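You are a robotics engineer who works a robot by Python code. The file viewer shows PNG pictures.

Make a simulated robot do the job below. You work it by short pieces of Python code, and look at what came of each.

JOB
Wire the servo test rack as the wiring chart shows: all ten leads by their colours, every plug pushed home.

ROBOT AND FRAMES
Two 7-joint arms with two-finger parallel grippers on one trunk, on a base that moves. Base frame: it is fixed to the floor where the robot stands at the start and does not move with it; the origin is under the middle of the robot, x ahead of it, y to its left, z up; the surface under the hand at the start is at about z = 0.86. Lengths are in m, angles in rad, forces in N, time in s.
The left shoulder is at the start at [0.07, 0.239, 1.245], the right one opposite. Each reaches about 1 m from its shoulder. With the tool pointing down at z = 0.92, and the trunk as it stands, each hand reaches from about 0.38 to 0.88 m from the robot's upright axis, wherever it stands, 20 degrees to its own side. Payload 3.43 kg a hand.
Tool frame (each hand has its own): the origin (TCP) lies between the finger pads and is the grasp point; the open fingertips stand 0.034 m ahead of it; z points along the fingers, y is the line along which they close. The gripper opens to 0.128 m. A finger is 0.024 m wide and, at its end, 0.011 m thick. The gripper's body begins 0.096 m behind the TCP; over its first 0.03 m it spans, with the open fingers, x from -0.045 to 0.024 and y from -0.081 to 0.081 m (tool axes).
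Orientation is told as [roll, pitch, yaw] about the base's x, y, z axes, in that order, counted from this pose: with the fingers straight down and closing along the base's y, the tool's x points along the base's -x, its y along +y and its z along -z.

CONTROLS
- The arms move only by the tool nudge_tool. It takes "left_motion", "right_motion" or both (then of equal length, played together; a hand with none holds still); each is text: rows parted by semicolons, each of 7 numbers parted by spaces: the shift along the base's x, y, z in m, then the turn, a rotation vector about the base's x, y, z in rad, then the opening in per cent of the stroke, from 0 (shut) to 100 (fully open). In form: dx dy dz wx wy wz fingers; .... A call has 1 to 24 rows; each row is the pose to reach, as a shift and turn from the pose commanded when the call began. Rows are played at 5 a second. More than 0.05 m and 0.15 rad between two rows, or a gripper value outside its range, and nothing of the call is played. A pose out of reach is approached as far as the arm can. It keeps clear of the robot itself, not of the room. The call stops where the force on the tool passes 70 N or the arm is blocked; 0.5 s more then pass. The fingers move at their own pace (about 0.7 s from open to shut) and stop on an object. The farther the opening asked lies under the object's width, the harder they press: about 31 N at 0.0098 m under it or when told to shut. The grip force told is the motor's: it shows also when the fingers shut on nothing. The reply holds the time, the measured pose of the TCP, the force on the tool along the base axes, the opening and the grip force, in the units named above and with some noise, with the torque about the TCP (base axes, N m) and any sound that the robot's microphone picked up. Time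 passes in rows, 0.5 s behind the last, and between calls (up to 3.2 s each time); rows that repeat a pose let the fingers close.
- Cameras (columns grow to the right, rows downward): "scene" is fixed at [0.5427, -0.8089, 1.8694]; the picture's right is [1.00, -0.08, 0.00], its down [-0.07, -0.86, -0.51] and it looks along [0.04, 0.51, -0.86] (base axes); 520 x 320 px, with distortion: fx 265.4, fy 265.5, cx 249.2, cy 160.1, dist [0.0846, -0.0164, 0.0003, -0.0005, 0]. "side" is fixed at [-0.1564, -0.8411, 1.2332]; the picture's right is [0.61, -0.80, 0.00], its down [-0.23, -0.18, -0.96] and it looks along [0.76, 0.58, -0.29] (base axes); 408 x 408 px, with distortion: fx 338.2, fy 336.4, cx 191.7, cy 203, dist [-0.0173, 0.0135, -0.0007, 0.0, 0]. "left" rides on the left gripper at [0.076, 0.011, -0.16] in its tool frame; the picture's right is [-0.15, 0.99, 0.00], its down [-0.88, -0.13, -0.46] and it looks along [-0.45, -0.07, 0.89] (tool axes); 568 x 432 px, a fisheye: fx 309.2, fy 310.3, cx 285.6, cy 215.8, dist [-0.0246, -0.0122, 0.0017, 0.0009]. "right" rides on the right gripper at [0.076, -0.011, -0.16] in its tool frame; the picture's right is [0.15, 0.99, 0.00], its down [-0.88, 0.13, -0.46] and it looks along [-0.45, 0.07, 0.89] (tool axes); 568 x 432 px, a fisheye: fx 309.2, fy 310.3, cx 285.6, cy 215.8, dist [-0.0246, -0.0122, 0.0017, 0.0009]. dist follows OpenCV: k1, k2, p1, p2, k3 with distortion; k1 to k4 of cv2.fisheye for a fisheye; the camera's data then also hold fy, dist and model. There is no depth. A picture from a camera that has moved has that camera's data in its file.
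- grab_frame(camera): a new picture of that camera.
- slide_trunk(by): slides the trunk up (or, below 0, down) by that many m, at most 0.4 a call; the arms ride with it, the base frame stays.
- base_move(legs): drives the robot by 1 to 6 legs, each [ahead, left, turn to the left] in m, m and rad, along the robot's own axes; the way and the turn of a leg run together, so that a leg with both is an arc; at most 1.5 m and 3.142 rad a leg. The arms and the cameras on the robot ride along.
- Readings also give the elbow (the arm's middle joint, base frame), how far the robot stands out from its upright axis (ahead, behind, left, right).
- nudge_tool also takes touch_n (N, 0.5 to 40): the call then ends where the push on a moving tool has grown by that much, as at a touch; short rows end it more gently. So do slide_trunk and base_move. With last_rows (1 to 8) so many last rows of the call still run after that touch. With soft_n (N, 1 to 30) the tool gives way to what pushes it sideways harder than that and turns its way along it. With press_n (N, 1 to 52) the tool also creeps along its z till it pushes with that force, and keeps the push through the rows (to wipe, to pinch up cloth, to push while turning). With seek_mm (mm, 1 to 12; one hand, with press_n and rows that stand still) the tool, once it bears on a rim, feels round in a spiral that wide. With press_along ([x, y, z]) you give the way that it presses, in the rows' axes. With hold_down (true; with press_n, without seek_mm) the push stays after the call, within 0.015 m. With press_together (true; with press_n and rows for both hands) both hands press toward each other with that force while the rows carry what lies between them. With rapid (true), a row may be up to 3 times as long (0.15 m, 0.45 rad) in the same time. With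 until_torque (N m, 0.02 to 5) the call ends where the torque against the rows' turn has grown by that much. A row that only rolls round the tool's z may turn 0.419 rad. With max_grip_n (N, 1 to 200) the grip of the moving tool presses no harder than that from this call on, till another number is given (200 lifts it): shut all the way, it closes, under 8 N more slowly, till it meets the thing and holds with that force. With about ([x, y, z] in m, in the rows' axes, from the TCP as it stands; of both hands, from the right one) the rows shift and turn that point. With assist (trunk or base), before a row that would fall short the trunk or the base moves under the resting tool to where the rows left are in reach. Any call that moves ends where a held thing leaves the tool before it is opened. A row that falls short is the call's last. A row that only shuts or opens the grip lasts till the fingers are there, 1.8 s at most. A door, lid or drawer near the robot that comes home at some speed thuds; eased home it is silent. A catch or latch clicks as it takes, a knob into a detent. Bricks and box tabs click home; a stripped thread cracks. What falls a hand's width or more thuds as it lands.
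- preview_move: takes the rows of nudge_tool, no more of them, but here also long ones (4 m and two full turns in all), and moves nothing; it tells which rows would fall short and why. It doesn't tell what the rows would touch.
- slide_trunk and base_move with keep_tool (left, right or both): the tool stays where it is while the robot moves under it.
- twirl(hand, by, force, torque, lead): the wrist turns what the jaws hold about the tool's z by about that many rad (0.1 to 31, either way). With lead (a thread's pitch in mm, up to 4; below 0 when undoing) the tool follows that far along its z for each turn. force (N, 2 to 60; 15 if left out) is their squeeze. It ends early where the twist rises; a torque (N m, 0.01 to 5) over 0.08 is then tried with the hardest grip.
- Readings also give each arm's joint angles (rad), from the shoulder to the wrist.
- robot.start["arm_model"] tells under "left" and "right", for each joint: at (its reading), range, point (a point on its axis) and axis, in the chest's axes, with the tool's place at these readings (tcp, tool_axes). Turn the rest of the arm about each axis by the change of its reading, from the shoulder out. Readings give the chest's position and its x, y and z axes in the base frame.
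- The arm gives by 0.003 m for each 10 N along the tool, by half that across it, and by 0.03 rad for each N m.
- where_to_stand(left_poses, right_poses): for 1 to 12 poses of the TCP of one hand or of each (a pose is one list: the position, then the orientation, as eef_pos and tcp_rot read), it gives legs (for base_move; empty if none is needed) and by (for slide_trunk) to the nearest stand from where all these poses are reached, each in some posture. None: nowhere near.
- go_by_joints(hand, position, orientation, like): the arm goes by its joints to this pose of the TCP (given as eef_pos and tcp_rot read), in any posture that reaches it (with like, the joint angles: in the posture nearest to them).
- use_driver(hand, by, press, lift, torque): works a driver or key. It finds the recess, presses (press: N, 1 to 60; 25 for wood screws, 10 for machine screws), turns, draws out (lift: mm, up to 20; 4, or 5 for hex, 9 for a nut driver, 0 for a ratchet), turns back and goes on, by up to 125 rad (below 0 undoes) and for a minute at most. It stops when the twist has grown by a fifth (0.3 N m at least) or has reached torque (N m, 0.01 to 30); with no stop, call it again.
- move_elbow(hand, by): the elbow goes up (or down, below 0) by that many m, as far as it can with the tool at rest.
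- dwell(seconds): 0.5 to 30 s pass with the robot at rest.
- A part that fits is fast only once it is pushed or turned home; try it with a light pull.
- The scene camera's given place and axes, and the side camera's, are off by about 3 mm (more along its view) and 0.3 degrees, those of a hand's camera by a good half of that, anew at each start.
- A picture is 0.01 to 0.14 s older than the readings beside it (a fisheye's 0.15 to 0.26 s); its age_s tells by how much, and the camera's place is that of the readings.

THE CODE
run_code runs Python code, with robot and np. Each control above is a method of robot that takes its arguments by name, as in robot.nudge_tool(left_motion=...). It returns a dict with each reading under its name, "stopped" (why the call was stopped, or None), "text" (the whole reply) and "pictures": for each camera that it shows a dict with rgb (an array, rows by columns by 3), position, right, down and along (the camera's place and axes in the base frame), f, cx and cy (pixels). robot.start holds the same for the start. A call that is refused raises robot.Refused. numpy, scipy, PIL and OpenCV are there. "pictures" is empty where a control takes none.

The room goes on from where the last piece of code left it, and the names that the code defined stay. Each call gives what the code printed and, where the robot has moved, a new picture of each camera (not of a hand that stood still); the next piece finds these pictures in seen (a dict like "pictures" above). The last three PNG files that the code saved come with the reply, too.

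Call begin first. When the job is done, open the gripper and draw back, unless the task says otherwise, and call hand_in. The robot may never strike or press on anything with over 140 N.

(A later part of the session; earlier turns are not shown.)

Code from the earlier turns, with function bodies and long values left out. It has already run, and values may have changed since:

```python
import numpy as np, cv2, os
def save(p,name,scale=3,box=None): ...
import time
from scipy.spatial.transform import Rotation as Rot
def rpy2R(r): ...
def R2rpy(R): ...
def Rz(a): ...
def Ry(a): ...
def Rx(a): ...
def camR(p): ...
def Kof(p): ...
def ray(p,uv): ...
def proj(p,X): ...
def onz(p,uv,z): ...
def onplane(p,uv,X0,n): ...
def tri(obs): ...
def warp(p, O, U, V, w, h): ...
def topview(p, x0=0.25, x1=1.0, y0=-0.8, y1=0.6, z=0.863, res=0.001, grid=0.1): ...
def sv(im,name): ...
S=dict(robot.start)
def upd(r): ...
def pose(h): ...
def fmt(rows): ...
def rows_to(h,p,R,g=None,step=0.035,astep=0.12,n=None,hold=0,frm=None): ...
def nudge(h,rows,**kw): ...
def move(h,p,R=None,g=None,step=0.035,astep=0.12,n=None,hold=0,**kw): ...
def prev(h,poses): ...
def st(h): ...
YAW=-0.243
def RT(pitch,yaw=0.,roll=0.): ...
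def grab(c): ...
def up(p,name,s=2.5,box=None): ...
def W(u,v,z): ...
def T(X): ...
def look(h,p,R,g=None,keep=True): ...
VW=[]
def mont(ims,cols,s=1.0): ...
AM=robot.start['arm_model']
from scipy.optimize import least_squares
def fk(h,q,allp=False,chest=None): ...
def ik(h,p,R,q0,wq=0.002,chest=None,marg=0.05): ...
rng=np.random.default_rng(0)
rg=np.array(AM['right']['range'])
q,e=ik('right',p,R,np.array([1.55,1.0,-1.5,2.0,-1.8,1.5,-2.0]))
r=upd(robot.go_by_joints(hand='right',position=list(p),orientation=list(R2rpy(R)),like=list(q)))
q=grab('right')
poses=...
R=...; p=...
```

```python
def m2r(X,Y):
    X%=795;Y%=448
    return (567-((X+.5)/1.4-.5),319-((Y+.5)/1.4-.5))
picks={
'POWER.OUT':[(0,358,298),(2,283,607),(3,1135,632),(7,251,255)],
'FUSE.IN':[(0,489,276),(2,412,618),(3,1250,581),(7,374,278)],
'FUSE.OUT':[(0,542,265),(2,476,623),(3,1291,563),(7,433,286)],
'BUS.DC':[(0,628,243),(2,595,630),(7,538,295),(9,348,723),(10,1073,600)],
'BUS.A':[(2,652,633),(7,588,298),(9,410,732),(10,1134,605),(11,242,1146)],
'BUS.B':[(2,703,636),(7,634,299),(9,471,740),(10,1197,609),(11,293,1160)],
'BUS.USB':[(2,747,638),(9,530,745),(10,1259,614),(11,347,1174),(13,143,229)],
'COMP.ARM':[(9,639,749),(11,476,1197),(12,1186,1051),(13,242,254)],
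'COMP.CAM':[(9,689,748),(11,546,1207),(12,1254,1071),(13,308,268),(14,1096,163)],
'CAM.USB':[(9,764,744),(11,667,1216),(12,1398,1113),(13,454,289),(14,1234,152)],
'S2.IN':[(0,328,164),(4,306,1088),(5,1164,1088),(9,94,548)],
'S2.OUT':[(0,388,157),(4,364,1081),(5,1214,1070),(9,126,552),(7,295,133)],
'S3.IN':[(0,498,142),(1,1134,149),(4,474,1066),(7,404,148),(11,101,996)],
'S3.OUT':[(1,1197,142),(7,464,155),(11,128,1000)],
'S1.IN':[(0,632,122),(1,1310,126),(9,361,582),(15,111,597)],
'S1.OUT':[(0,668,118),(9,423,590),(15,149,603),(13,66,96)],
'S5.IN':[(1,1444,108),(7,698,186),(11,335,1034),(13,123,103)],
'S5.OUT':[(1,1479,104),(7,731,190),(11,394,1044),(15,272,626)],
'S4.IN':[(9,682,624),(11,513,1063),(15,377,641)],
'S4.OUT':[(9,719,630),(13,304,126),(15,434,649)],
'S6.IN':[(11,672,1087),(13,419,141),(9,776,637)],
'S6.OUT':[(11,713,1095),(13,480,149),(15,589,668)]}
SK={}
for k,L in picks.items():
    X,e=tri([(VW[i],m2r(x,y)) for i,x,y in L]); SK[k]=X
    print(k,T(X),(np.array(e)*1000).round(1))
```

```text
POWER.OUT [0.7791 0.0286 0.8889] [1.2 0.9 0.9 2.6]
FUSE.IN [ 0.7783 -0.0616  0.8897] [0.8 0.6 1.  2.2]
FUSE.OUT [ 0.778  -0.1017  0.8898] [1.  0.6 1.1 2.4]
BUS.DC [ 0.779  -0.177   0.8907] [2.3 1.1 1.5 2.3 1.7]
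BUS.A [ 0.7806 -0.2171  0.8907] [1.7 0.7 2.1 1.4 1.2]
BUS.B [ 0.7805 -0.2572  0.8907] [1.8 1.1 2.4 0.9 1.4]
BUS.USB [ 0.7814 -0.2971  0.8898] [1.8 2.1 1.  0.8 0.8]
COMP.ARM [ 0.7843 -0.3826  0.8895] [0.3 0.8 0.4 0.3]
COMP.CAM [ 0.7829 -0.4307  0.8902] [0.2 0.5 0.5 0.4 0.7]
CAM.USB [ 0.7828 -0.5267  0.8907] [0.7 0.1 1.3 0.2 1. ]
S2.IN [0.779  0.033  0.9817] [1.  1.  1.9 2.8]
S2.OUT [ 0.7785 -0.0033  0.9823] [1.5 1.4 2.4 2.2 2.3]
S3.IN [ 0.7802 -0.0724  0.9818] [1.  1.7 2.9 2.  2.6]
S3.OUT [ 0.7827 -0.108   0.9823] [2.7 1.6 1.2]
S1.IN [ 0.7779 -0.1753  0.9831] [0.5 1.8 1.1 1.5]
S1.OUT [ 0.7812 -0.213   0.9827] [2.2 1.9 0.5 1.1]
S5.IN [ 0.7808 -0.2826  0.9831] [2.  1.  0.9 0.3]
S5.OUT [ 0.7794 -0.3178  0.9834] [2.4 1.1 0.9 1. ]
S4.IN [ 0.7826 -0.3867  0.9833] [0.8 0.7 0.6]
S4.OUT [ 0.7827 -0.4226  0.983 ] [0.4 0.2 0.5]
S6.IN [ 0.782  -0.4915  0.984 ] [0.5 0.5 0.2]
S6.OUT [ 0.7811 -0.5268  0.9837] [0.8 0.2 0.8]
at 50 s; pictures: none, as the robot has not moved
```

```python
U_,V_,Z_=W(1,0,0),W(0,1,0),np.array([0,0,1.])
CAL={'left':np.zeros(6),'right':np.zeros(6)}
def cc(q,cal=None):
    # calibrated copy of a hand picture
    if q.get('hand') is None: return q
    c=(cal or CAL)[q['hand']]; Rc=camR(q); Rn=Rc@Rot.from_rotvec(c[3:]).as_matrix()
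    o=dict(q); o['position']=q['position']+Rc@c[:3]; o['right'],o['down'],o['along']=Rn.T; o['hand']=None; o['h']=q['hand']
    return o
MASK={}
m=np.ones((432,568),np.uint8)
cv2.fillPoly(m,[np.array([(0,432),(55,335),(75,292),(115,235),(180,180),(200,183),(201,215),(160,289),(300,272),(425,255),(378,200),(376,152),(397,152),(495,245),(525,260),(568,350),(568,432)])],0); MASK['left']=m
m=np.ones((432,568),np.uint8)
cv2.fillPoly(m,[np.array([(0,432),(40,290),(70,250),(130,190),(178,155),(197,157),(197,200),(148,268),(300,287),(408,297),(370,215),(378,183),(396,184),(450,232),(495,297),(512,345),(568,432)])],0); MASK['right']=m
def patch(q,X,hw=0.016,lo=0.009,hi=0.022,res=0.0003,pad=0.0):
    w=int(2*(hw+pad)/res); h=int((lo+hi+2*pad)/res)
    return warp(q,X+V_*(hw+pad)+Z_*(hi+pad),-V_*res,-Z_*res,w,h)
def gray(im): return cv2.cvtColor(im,cv2.COLOR_RGB2GRAY).astype(np.float32)
def vis(q,X):
    c=cc(q); pts=np.array([X+V_*a+Z_*b for a in(-0.017,0,0.017) for b in(-0.01,0.006,0.023)])
    uv=proj(c,pts)
    if (uv<5).any() or (uv[:,0]>562).any() or (uv[:,1]>426).any(): return 0
    if not MASK[q['hand']][uv[:,1].astype(int),uv[:,0].astype(int)].all(): return 0
    d=X-c['position']; n=np.linalg.norm(d); cs=d@U_/n
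    return cs/n if cs>0.55 else 0
def subpk(M):
    j,i=np.unravel_index(M.argmax(),M.shape)
    if i in(0,M.shape[1]-1) or j in (0,M.shape[0]-1): return None
    dx=0.5*(M[j,i-1]-M[j,i+1])/(M[j,i-1]-2*M[j,i]+M[j,i+1]); dy=0.5*(M[j-1,i]-M[j+1,i])/(M[j-1,i]-2*M[j,i]+M[j+1,i])
    return i+dx,j+dy,M[j,i]
def getobs():
    obs=[];res=0.0003;pad=0.006
    for k,X in SK.items():
        sc=[vis(q,X) for q in VW]; ref=int(np.argmax(sc))
        t=gray(patch(cc(VW[ref]),X))
        for i,q in enumerate(VW):
            if sc[i]<2.0: continue
            g=gray(patch(cc(q),X,pad=pad)); r=subpk(cv2.matchTemplate(g,t,cv2.TM_CCOEFF_NORMED))
            if r is None or r[2]<0.8: continue
            Xi=X-V_*(r[0]*res-pad)-Z_*(r[1]*res-pad)
            obs.append((k,i,proj(cc(q),Xi)[0]))
    return obs
def BA(obs):
    ks=list(SK)
    def unpack(x): return {'left':x[:6],'right':x[6:12]},{k:x[12+3*i:15+3*i] for i,k in enumerate(ks)}
    def f(x):
        cal,pts=unpack(x); C=[cc(q,cal) for q in VW]
        r=[proj(C[i],pts[k])[0]-uv for k,i,uv in obs]
        return np.r_[np.ravel(r),0.3*x[[0,1,2,6,7,8]]/0.002,0.3*x[[3,4,5,9,10,11]]/0.004]
    x0=np.r_[CAL['left'],CAL['right'],np.ravel([SK[k] for k in ks])]
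    s=least_squares(f,x0,x_scale=0.001,loss='soft_l1',f_scale=0.5)
    cal,pts=unpack(s.x); r=s.fun[:-12].reshape(-1,2)
    return cal,pts,r,s
for it in range(3):
    obs=getobs(); cal,pts,r,s=BA(obs); CAL.update(cal); SK.update(pts)
    print(len(obs),np.sqrt((r**2).mean()),CAL)
for i in range(len(VW)):
    rr=r[[j for j,o in enumerate(obs) if o[1]==i]]
    if len(rr): print(i,len(rr),rr.mean(0),rr.std(0))
for k in SK: print(k,T(SK[k]),sum(o[0]==k for o in obs))
print(np.sqrt(np.diag(np.linalg.inv(s.jac.T@s.jac))[:15])*0.3)
```

```text
87 0.5973690813454806 {'left': array([ 0.0016,  0.0008,  0.0014, -0.005 , -0.0006,  0.0025]), 'right': array([ 0.002 , -0.0007, -0.0012, -0.0025,  0.0034, -0.0006])}
87 0.5997141922912589 {'left': array([ 0.0017,  0.0013,  0.0015, -0.0029, -0.0003,  0.003 ]), 'right': array([ 0.0021, -0.0007, -0.001 , -0.0015,  0.0032, -0.0007])}
87 0.599378545838063 {'left': array([ 0.0017,  0.0012,  0.0014, -0.003 , -0.0003,  0.003 ]), 'right': array([ 0.0021, -0.0007, -0.001 , -0.0013,  0.0032, -0.0007])}
0 6 [-0.1923 -0.2002] [0.2731 0.1657]
1 9 [0.0977 0.4009] [0.1599 0.2191]
2 5 [-0.3669 -0.5925] [0.0836 0.2611]
3 2 [ 0.1985 -0.2649] [0.1089 0.0875]
4 3 [ 1.8294 -0.1804] [0.3366 0.1359]
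5 3 [-0.0854  0.727 ] [0.0723 0.1328]
7 10 [ 0.178  -0.2048] [0.2481 0.2534]
8 5 [-0.0283  1.4659] [0.1483 0.0572]
9 12 [-0.8667 -0.3743] [0.8265 0.2343]
10 4 [0.7003 0.672 ] [0.3575 0.0788]
11 11 [0.182  0.0458] [0.2394 0.1685]
12 3 [ 0.2368 -0.2692] [0.1479 0.0315]
13 7 [-0.0328  0.1518] [0.1405 0.1791]
14 5 [-0.526  -0.3223] [0.5106 0.2917]
15 2 [0.2205 0.7732] [0.0131 0.0548]
POWER.OUT [0.7785 0.0298 0.8923] 6
FUSE.IN [ 0.7786 -0.0601  0.8937] 8
FUSE.OUT [ 0.7782 -0.0997  0.8941] 6
BUS.DC [ 0.7798 -0.179   0.8885] 5
BUS.A [ 0.7804 -0.2201  0.888 ] 7
BUS.B [ 0.7803 -0.2607  0.8886] 8
BUS.USB [ 0.7805 -0.2924  0.8921] 7
COMP.ARM [ 0.7828 -0.3783  0.8896] 4
COMP.CAM [ 0.7821 -0.428   0.8908] 4
CAM.USB [ 0.7824 -0.5235  0.8905] 3
S2.IN [0.7786 0.0331 0.9832] 4
S2.OUT [ 0.7793 -0.0035  0.9827] 3
S3.IN [ 0.7777 -0.072   0.9861] 3
S3.OUT [ 0.7911 -0.1076  0.9829] 2
S1.IN [ 0.8058 -0.1679  0.977 ] 1
S1.OUT [ 0.7555 -0.2103  0.987 ] 1
S5.IN [ 0.7799 -0.2801  0.9834] 3
S5.OUT [ 0.7795 -0.3149  0.9827] 3
S4.IN [ 0.7818 -0.3831  0.9853] 2
S4.OUT [ 0.7816 -0.4197  0.9821] 3
S6.IN [ 0.7812 -0.4887  0.9835] 2
S6.OUT [ 0.782  -0.5243  0.9828] 2
[0.0008 0.0008 0.0005 0.003  0.0023 0.001  0.0005 0.0007 0.0003 0.0023 0.0013 0.0005 0.0004 0.0004 0.0006]
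at 50 s; pictures: none, as the robot has not moved
```

```python
SK={}
for k,L in picks.items():
    X,e=tri([(cc(VW[i]),m2r(x,y)) for i,x,y in L]); SK[k]=X
    print(k,T(X),(np.array(e)*1000).round(1))
ims=[]
for k,X in SK.items():
    sc=[vis(q,X) for q in VW]; ref=int(np.argmax(sc))
    im=patch(cc(VW[ref]),X,hw=0.012,lo=0.012,hi=0.012,res=0.0001).copy()
    im=(255*(im/255.)**0.6).astype(np.uint8)
    cv2.putText(im,'%s %d'%(k,ref),(3,15),0,0.55,(255,255,0),1)
    for a in range(20,240,50): cv2.line(im,(a,232),(a,240),(255,255,0),1); cv2.line(im,(0,a),(8,a),(255,255,0),1)
    ims.append(im)
sv(mont(ims,6),'a.png')
```

```text
POWER.OUT [0.7787 0.03   0.8912] [0.2 0.6 0.3 0.7]
FUSE.IN [ 0.7783 -0.0595  0.8915] [0.4 0.3 0.2 0.7]
FUSE.OUT [ 0.7782 -0.0995  0.8914] [0.5 0.4 0.2 0.7]
BUS.DC [ 0.7784 -0.1742  0.8914] [0.4 0.5 0.5 1.7 1.6]
BUS.A [ 0.78   -0.2142  0.8905] [0.3 0.6 1.8 1.4 0.4]
BUS.B [ 0.7801 -0.2544  0.8904] [0.1 1.1 2.2 0.8 0.8]
BUS.USB [ 0.7807 -0.2941  0.8896] [0.8 1.8 1.  0.2 0.5]
COMP.ARM [ 0.7832 -0.3798  0.8889] [0.5 1.  0.5 0.5]
COMP.CAM [ 0.7823 -0.4278  0.8897] [0.4 0.6 0.2 0.7 0.6]
CAM.USB [ 0.7828 -0.5243  0.8899] [0.5 0.3 1.2 0.3 1.3]
S2.IN [0.7784 0.0345 0.9836] [0.6 1.6 0.9 0.7]
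S2.OUT [ 0.778  -0.0012  0.9836] [0.4 1.7 0.9 0.5 0.5]
S3.IN [ 0.7792 -0.0702  0.9832] [0.6 0.4 1.6 1.  0.7]
S3.OUT [ 0.7801 -0.1058  0.9831] [0.8 0.6 0.2]
S1.IN [ 0.7762 -0.1725  0.9842] [0.7 0.8 0.7 0.9]
S1.OUT [ 0.7798 -0.2098  0.9829] [1.  1.3 0.2 0.9]
S5.IN [ 0.7798 -0.2795  0.9832] [0.4 0.6 0.2 0.6]
S5.OUT [ 0.7786 -0.3148  0.9836] [0.8 0.7 0.9 0.9]
S4.IN [ 0.7819 -0.3839  0.9828] [0.9 0.9 0.6]
S4.OUT [ 0.782  -0.4197  0.9825] [0.5 0.1 0.5]
S6.IN [ 0.7815 -0.4888  0.9835] [0.7 0.6 0.4]
S6.OUT [ 0.7804 -0.5242  0.9832] [0.7 0.2 0.8]
at 50 s; pictures: a.png
```

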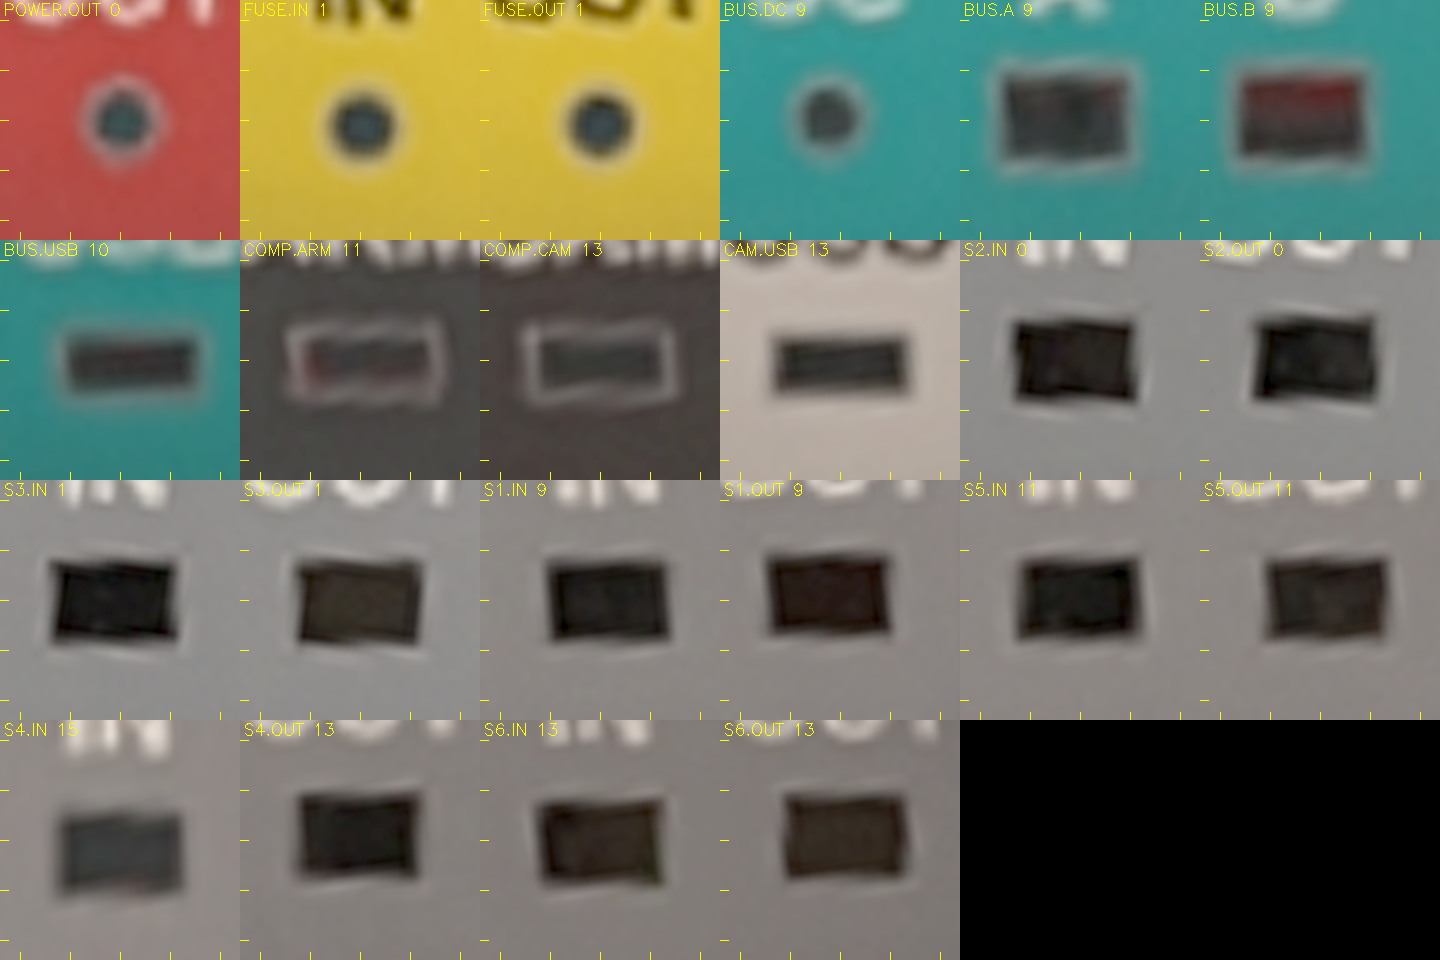

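```python
YAW_R=0.007
for k in SK:
    t=T(SK[k]); SK[k]=W(0.7783+0.007*(0.03-t[1]),t[1],0.8905 if t[2]<0.93 else 0.9833)
def tv(q,u,v,hw=0.04,z=0.87,res=0.0002,hu=None,tick=0.01):
    hu=hu or hw
    w=int(2*hw/res);h=int(2*hu/res)
    im=warp(cc(q),W(u+hu,v+hw,z),-V_*res,-U_*res,w,h).copy()
    if tick:
        for b in np.arange(np.ceil((v-hw)/tick),(v+hw)/tick)*tick:
            i=int(round((v+hw-b)/res)); cv2.line(im,(i,0),(i,6),(255,255,0),1); cv2.putText(im,'%d'%round(b*100),(i-10,18),0,0.38,(255,255,0),1)
        for a in np.arange(np.ceil((u-hu)/tick),(u+hu)/tick)*tick:
            j=int(round((u+hu-a)/res)); cv2.line(im,(0,j),(6,j),(255,255,0),1); cv2.putText(im,'%d'%round(a*100),(8,j+4),0,0.38,(255,255,0),1)
    return im
q1=look('right',W(0.56,-0.42,0.94),RT(0.0),keep=False)
q2=look('right',W(0.51,-0.42,0.93),RT(0.6),keep=False)
q3=look('right',W(0.71,-0.17,0.94),RT(0.0),keep=False)
up(q1,'a.png',3,(100,0,480,220)); up(q2,'b.png',3,(100,0,480,280)); up(q3,'c.png',3,(100,0,480,220))
```

```text
at 57 s; pictures: scene, right, side, a.png, b.png, c.png
```

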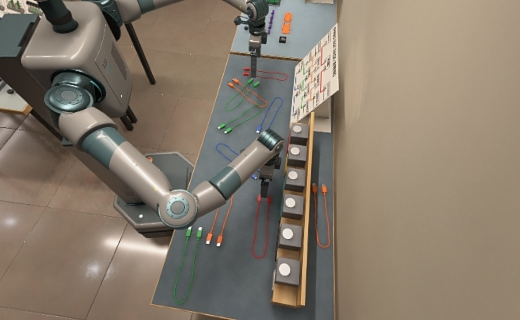

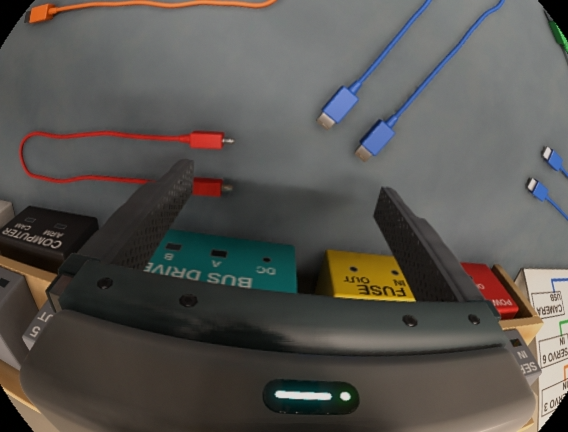

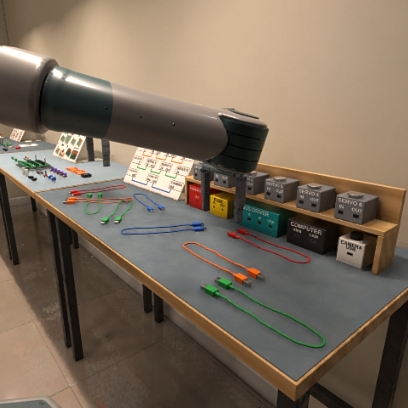

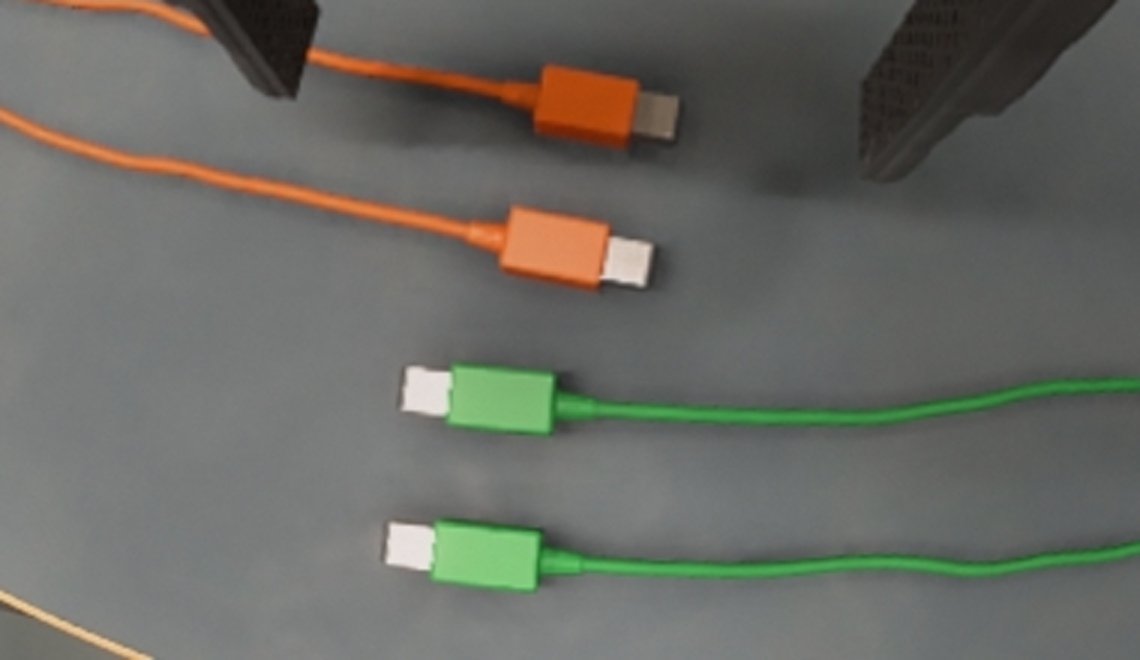

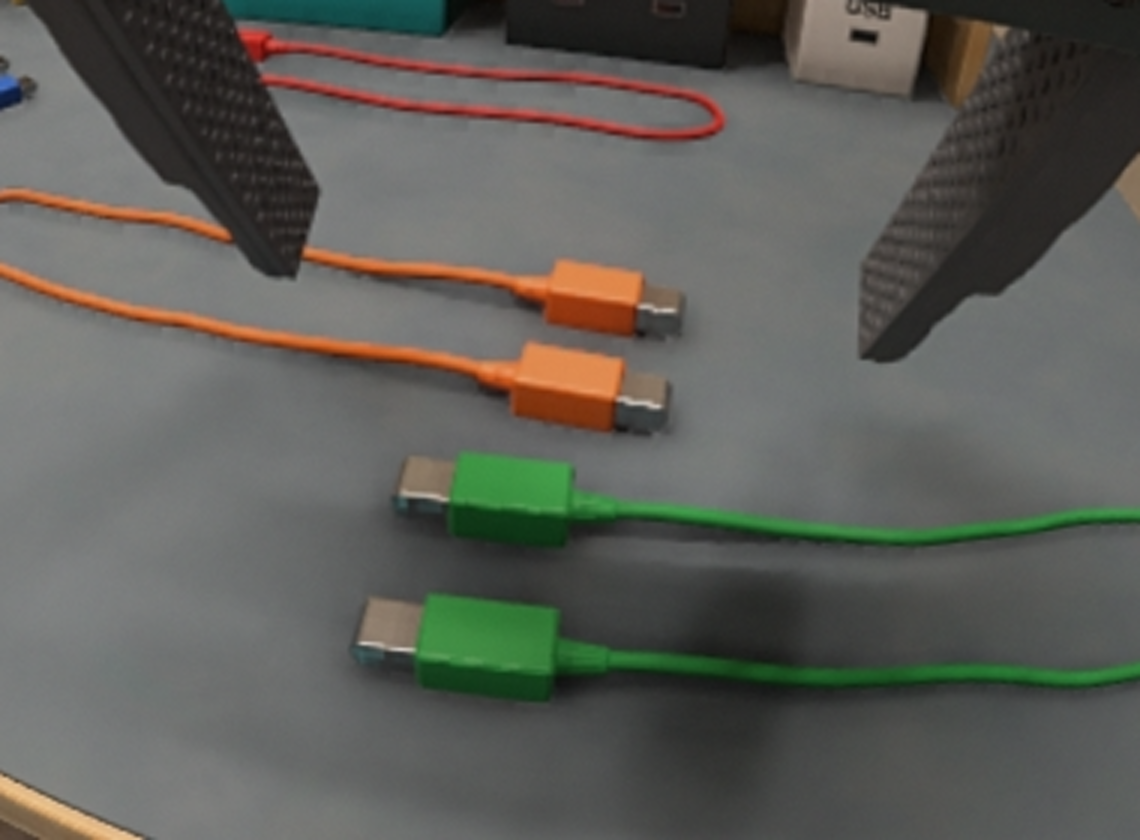

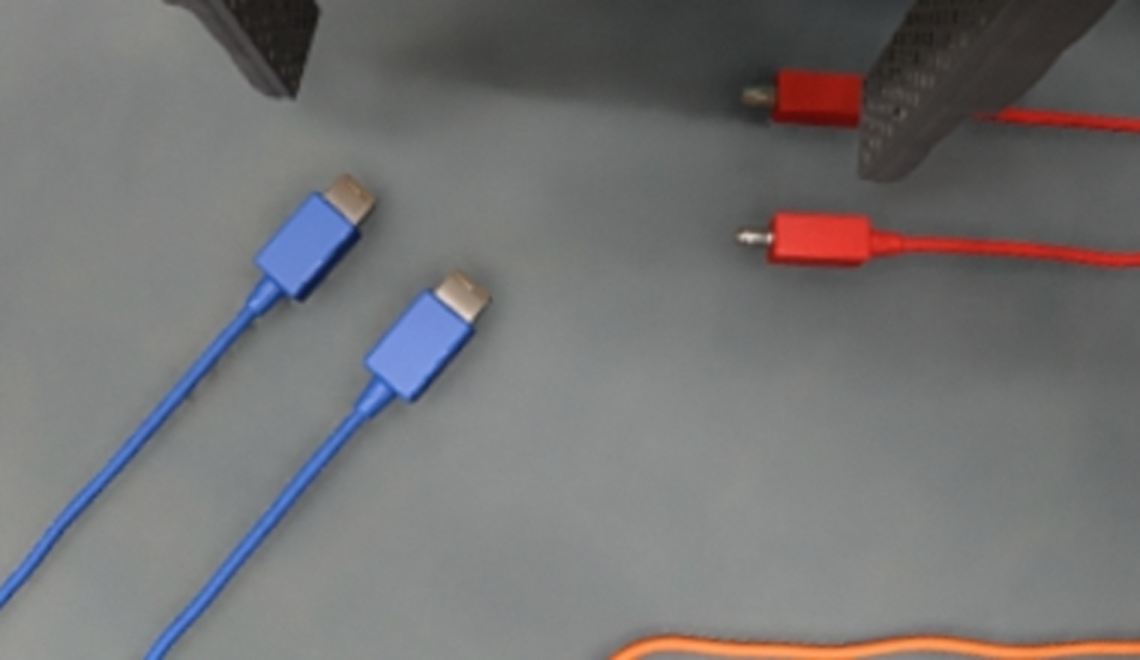

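```python
st('right')
sv(mont([tv(q1,0.49,-0.41,0.05,z=0.872,res=0.00015),tv(q3,0.665,-0.18,0.05,z=0.872,res=0.00015),tv(q3,0.67,-0.115,0.05,z=0.869,res=0.00015),tv(VW[10],0.70,-0.225,0.05,z=0.872,res=0.00015)],2),'a.png')
def u2r(X,Y,box,s=3): return (box[2]-1-((X+.5)/s-.5),box[3]-1-((Y+.5)/s-.5))
b1=(100,0,480,220);b2=(100,0,480,280)
for a,b in [((436,520),(427,593)),((541,529),(558,607)),((537,590),(555,668)),((432,581),(417,655)),((454,365),(460,452)),((556,372),(574,463)),((511,207),(529,342)),((609,225),(624,354))]:
    X,e=tri([(cc(q1),u2r(*a,b1)),(cc(q2),u2r(*b,b2))]); print(T(X),np.array(e)*1000)
# shelf front edge top-left corner, top of back wall
X,e=tri([(cc(VW[1]),m2r(897,209)),(cc(VW[7]),m2r(167,145)),(cc(VW[9]),m2r(51,570))]);print('shelf corner',T(X),e)
X,e=tri([(cc(VW[11]),m2r(766,1126)),(cc(VW[12]),m2r(1532,1036)),(cc(VW[15]),m2r(653,688))]);print('shelf corner R',T(X),e)
X,e=tri([(cc(VW[0]),m2r(239,74)),(cc(VW[4]),m2r(211,976)),(cc(VW[5]),m2r(1006,993))]);print('back top L',T(X),e)
X,e=tri([(cc(VW[0]),m2r(350,86)),(cc(VW[4]),m2r(324,1004)),(cc(VW[5]),m2r(1161,1004))]);print('horn',T(X),e)
X,e=tri([(cc(VW[0]),m2r(305,336)),(cc(VW[3]),m2r(1083,691)),(cc(VW[5]),m2r(1139,1263)),(cc(VW[7]),m2r(199,276))]);print('power bottom',T(X),e)
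```

```text
right pos [0.648, -0.3374, 0.9397] rot [-0.001, -0.005, -0.243] F [-1.7, 0.7, 0.3] T [0.0, 0.0, 0.02] w 0.1279 gf 0.1 q [1.201, 0.824, -1.227, 1.59, -1.826, 1.635, -2.182] elb [0.3684, -0.5327, 1.1633]
[ 0.459  -0.3982  0.8704] [0.3117 0.3117]
[ 0.4615 -0.4234  0.87  ] [0.1231 0.1231]
[ 0.4461 -0.4248  0.8717] [0.0967 0.0967]
[ 0.4435 -0.4     0.8717] [0.2283 0.2283]
[ 0.4983 -0.3961  0.8712] [0.2973 0.2973]
[ 0.5009 -0.4211  0.8709] [0.058 0.058]
[ 0.5404 -0.4038  0.872 ] [0.4314 0.4314]
[ 0.5391 -0.4286  0.8734] [0.1589 0.1589]
shelf corner [0.7832 0.1005 0.9616] [0.0024521882247020487, 0.000762953171055695, 0.0019852877432205915]
shelf corner R [ 0.7841 -0.5884  0.9659] [9.631963407203187e-05, 0.00033576279371128737, 0.0002915998766906644]
back top L [0.8435 0.0966 1.0428] [0.002027839068171745, 0.006290985228076958, 0.004461157519725159]
horn [0.8041 0.0155 1.0254] [0.0012736250555660912, 0.0009442112000235147, 0.0012678207045509445]
power bottom [0.7768 0.0727 0.8651] [0.0013619047527240228, 0.0015488944713333746, 0.001757698521157381, 0.003526676099148879]
at 57 s; pictures: a.png
```

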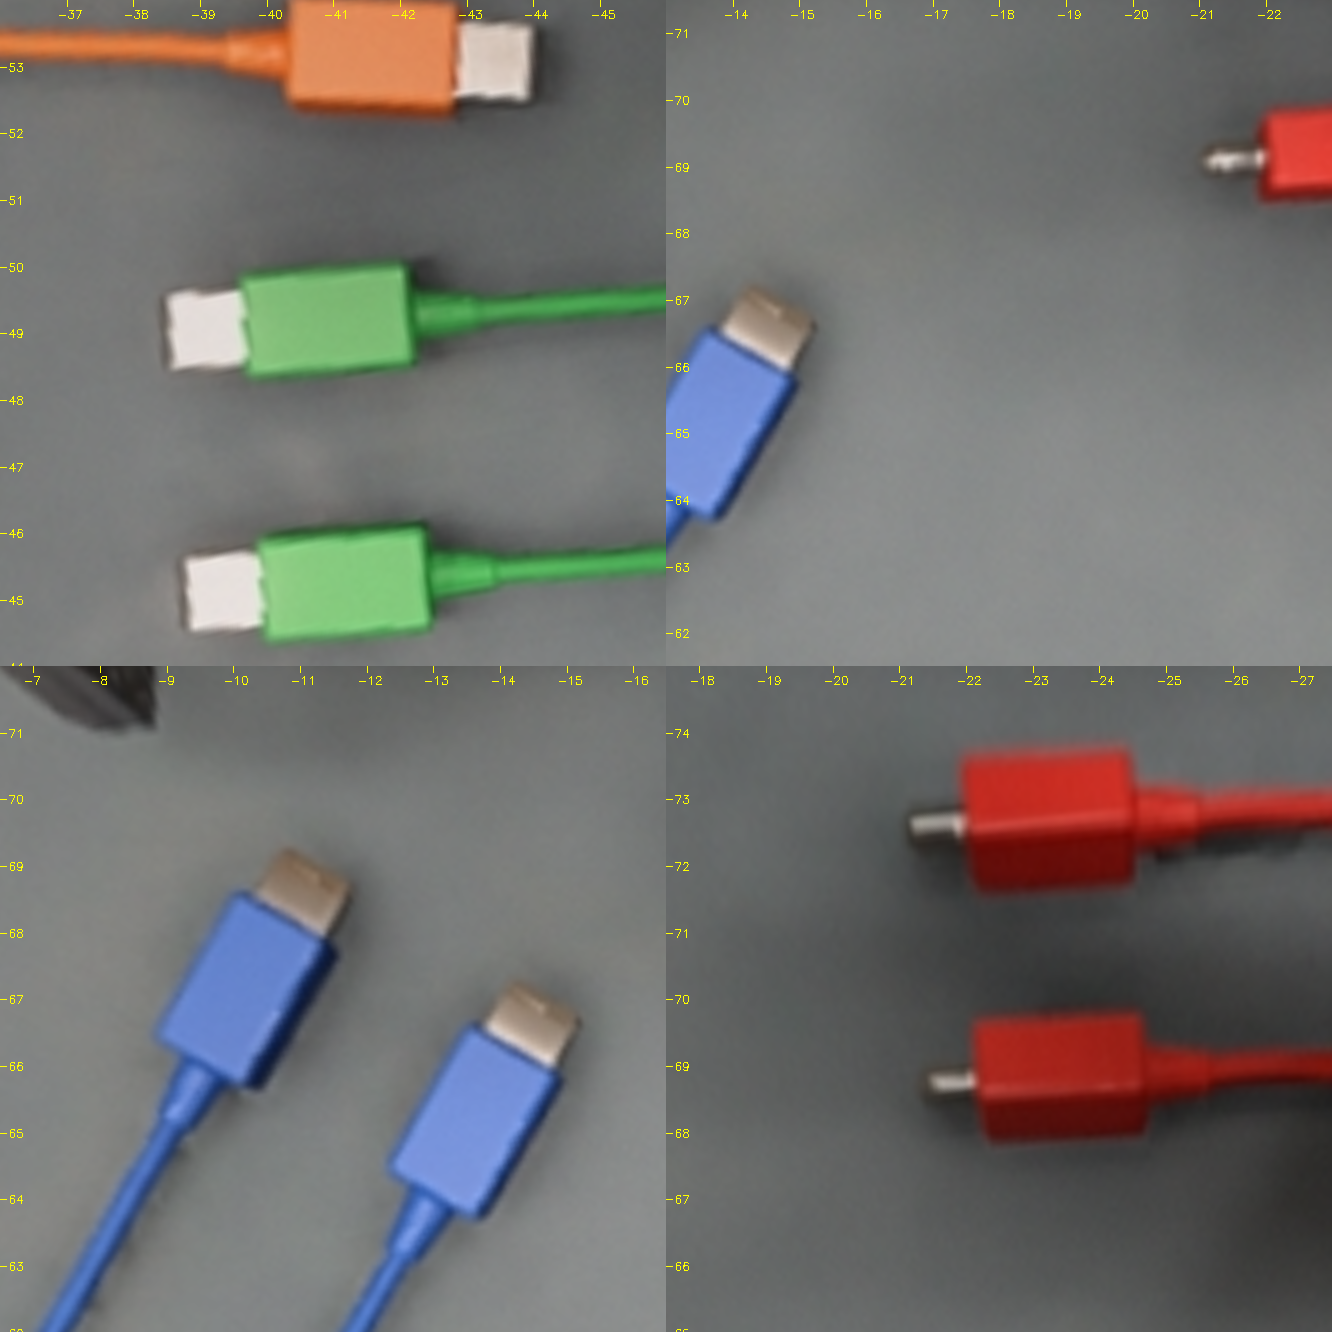

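```python
# plug frame: origin centre of body, x toward nose, y width, z height
DIM={'red':dict(L=.025,W=.012,H=.012,nl=.0095,nw=.0055,nh=.0055,rnd=True),
     'blue':dict(L=.025,W=.0155,H=.009,nl=.009,nw=.012,nh=.0045,rnd=False),
     'green':dict(L=.025,W=.0155,H=.0115,nl=.012,nw=.0117,nh=.0077,rnd=False)}
DIM['orange']=DIM['green']
def hitbox(o,d,c,hs):
    inv=1/np.where(np.abs(d)<1e-9,1e-9,d); t1=(c-hs-o)*inv; t2=(c+hs-o)*inv
    tn=np.minimum(t1,t2); tf=np.maximum(t1,t2).min(1); ax=tn.argmax(1); t=tn.max(1)
    return np.where((t<tf)&(t>0),t,np.inf),ax
def hitcyl(o,d,x0,x1,r):
    a=d[:,1]**2+d[:,2]**2+1e-12; b=o[1]*d[:,1]+o[2]*d[:,2]; c=o[1]**2+o[2]**2-r*r
    D=b*b-a*c; s=np.sqrt(np.maximum(D,0)); ta=(-b-s)/a; tb=(-b+s)/a
    dx=np.where(np.abs(d[:,0])<1e-9,1e-9,d[:,0]); u1=(x0-o[0])/dx; u2=(x1-o[0])/dx
    t=np.maximum(ta,np.minimum(u1,u2)); tf=np.minimum(tb,np.maximum(u1,u2))
    return np.where((D>0)&(t<tf),t,np.inf)
NL=11
def render(o,d,c,R,D,occ=None):
    oo=(o-c)@R; dd=d@R
    t,ax=hitbox(oo,dd,np.zeros(3),np.array([D['L'],D['W'],D['H']])/2); lab=np.where(np.isfinite(t),1+ax,0)
    if D['rnd']:
        t2=hitcyl(oo,dd,D['L']/2,D['L']/2+D['nl'],D['nw']/2); l2=4
    else:
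        t2,a2=hitbox(oo,dd,np.array([D['L']/2+D['nl']/2,0,0]),np.array([D['nl'],D['nw'],D['nh']])/2); l2=4+a2
    lab=np.where(t2<t,l2,lab); t=np.minimum(t,t2)
    t3=hitcyl(oo,dd,-D['L']/2-.0095,-D['L']/2,.003); lab=np.where(t3<t,7,lab); t=np.minimum(t,t3)
    t3=hitcyl(oo,dd,-D['L']/2-.022,-D['L']/2,.002); lab=np.where(t3<t,8,lab); t=np.minimum(t,t3)
    if occ is not None: lab=np.where(occ[0]<t,occ[1],lab)
    return lab
def corners(c,R,D,ext=True):
    xs=(-D['L']/2-(.012 if ext else 0),D['L']/2+(D['nl'] if ext else 0))
    return np.array([c+R@np.array([x,y*D['W']/2,z*D['H']/2]) for x in xs for y in(-1,1) for z in(-1,1)])
SS=3
class PV:
    def __init__(s,q,c,R,D,occf=None,m=4):
        s.q=cc(q); uv=proj(s.q,corners(c,R,D)); lo=np.maximum(np.floor(uv.min(0)).astype(int)-m-3,0); hi=np.minimum(np.ceil(uv.max(0)).astype(int)+m+4,[s.q['rgb'].shape[1],s.q['rgb'].shape[0]])
        s.lo,s.hi=lo,hi; s.w,s.h=hi-lo
        jj,ii=np.mgrid[0:s.h*SS,0:s.w*SS]
        s.d=ray(s.q,np.c_[(ii.ravel()+.5)/SS-.5+lo[0],(jj.ravel()+.5)/SS-.5+lo[1]]); s.o=s.q['position']
        s.im=cv2.cvtColor(s.q['rgb'][lo[1]:hi[1],lo[0]:hi[0]].astype(np.float32),cv2.COLOR_RGB2YCrCb)
        s.occ=occf(s.o,s.d) if occf else None
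        lab=render(s.o,s.d,c,R,D,s.occ).reshape(s.h*SS,s.w*SS)[1::SS,1::SS]
        M=cv2.dilate(((lab>0)&(lab<8)).astype(np.uint8),cv2.getStructuringElement(cv2.MORPH_ELLIPSE,(2*m+1,2*m+1)))
        if not occf and q.get('open',True) and q.get('hand'): M&=MASK[q['hand']][lo[1]:hi[1],lo[0]:hi[0]]
        s.M=M>0; y,x=np.nonzero(s.M); x=x/s.w-.5;y=y/s.h-.5; s.bg=np.c_[np.ones_like(x),x,y]
    def res(s,c,R,D,show=False):
        lab=render(s.o,s.d,c,R,D,s.occ).reshape(s.h*SS,s.w*SS)
        cov=np.stack([cv2.resize((lab==k).astype(np.float32),(s.w,s.h),interpolation=cv2.INTER_AREA) for k in range(NL)],-1)
        out=[];pred=s.im.copy()
        for chs,sg,wt in(([0],0.6,0.45),([1,2],1.0,1.0)):
            B=cv2.GaussianBlur(cov,(0,0),sg)[s.M]
            A=np.c_[B[:,1:],B[:,:1]*s.bg]; y=s.im[s.M][:,chs]
            co=np.linalg.solve(A.T@A+1e-3*np.eye(A.shape[1]),A.T@y); out.append(wt*(A@co-y).ravel())
        return np.concatenate(out)
def gn(f,x,steps,it=12,tol=0.05,prior=None):
    x=np.array(x,float); steps=np.array(steps,float); r=f(x)
    def wts(r): return 1/np.sqrt(1+(r/6)**2)
    def cost(r,x): return (72*(np.sqrt(1+(r/6)**2)-1)).sum()+(0 if prior is None else (((x-prior[0])/prior[1])**2).sum()*PW)
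    PW=150.
    c0=cost(r,x)
    for k in range(it):
        J=np.stack([(f(x+np.eye(len(x))[i]*steps[i])-f(x-np.eye(len(x))[i]*steps[i]))/2 for i in range(len(x))],1)
        w=wts(r); H=J.T@(J*w[:,None]); g=J.T@(w*r)
        if prior is not None:
            s_=steps/prior[1]; H=H+PW*np.diag(s_**2); g=g+PW*s_*(x-prior[0])/prior[1]
        dx=-np.linalg.solve(H+1e-3*np.diag(np.diag(H))+1e-6*np.eye(len(x)),g)
        best=None
        for a in(2.5,1.2,0.5):
            xn=x+a*dx*steps; rn=f(xn); cn=cost(rn,xn)
            if cn<c0 and (best is None or cn<best[0]): best=(cn,xn,rn,a)
        if best is None: break
        c0,x,r,a=best
        if np.abs(a*dx).max()<tol*3: break
    return x,np.sqrt((r**2).mean())
def Rplug(yaw,pitch=0.,roll=0.): return Rz(YAW+yaw)@Ry(-pitch)@Rx(roll)
def outline(q,c,R,D,s=8,m=12,extra=None):
    Q=cc(q); uv=proj(Q,corners(c,R,D)); lo=np.maximum(np.floor(uv.min(0)).astype(int)-m,0); hi=np.ceil(uv.max(0)).astype(int)+m
    im=cv2.resize(Q['rgb'][lo[1]:hi[1],lo[0]:hi[0]],None,fx=s,fy=s,interpolation=cv2.INTER_CUBIC); im=(255*(im/255.)**0.75).astype(np.uint8)
    def dots(X,col):
        for a in proj(Q,X): cv2.circle(im,tuple(np.round((a-lo+.5)*s-.5).astype(int).tolist()),2,col,-1)
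    dots(corners(c,R,D,False),(255,255,0))
    dots([c+R@np.array([D['L']/2+D['nl'],y*D['nw']/2,z*D['nh']/2]) for y in(-1,1) for z in(-1,1)],(0,255,255))
    if extra is not None: dots(extra,(255,0,255))
    return im[::-1,::-1].copy()
ZT=0.8605
def fitdims(qs,u,v,yaw,col):
    D=dict(DIM[col]); x=[u,v,ZT+D['H']/2,yaw,D['L'],D['W'],D['H'],D['nl'],D['nw']]+[0]*(2*len(qs)-2)
    def un(x):
        E=dict(D); E.update(L=x[4],W=x[5],H=x[6],nl=x[7],nw=x[8]); return W(*x[:3]),Rplug(x[3]),E
    for it in range(2):
        pv=[PV(q,*un(x)) for q in qs]
        def f(x):
            c,R,E=un(x); return np.concatenate([p.res(c+(0 if i==0 else p.q['right']*x[7+2*i]+p.q['down']*x[8+2*i]),R,E) for i,p in enumerate(pv)])
        x,e=gn(f,x,[3e-4]*3+[.02]+[4e-4]*5+[3e-4]*(2*len(qs)-2),prior=(np.array(x),np.array([1]*9+[.001]*(2*len(qs)-2))))
    print(col,x,e); return [outline(q,*un(x)) for q in qs]
t0=time.time()
ims=fitdims([q1,q2],0.492,-0.409,1.64,'green')+fitdims([q3,VW[10]],0.692,-0.233,1.62,'red')+fitdims([q3,VW[10],VW[8]],0.651,-0.136,-0.5,'blue')
print(time.time()-t0); sv(mont(ims,3),'a.png')
```

```text
green [ 0.4919 -0.4088  0.8661  1.6509  0.0252  0.0153  0.0108  0.0111  0.0116  0.0002 -0.0003] 3.138127669287212
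red [ 0.6935 -0.2333  0.8661  1.6225  0.0255  0.0117  0.0096  0.0079  0.0015 -0.0004 -0.001 ] 2.4946769824100907
blue [ 0.6518 -0.1356  0.865  -0.5299  0.0257  0.0155  0.0083  0.0086  0.0124 -0.0003 -0.0009  0.0008 -0.0026] 3.225186450553657
29.85067582130432
at 57 s; pictures: none, as the robot has not moved
```

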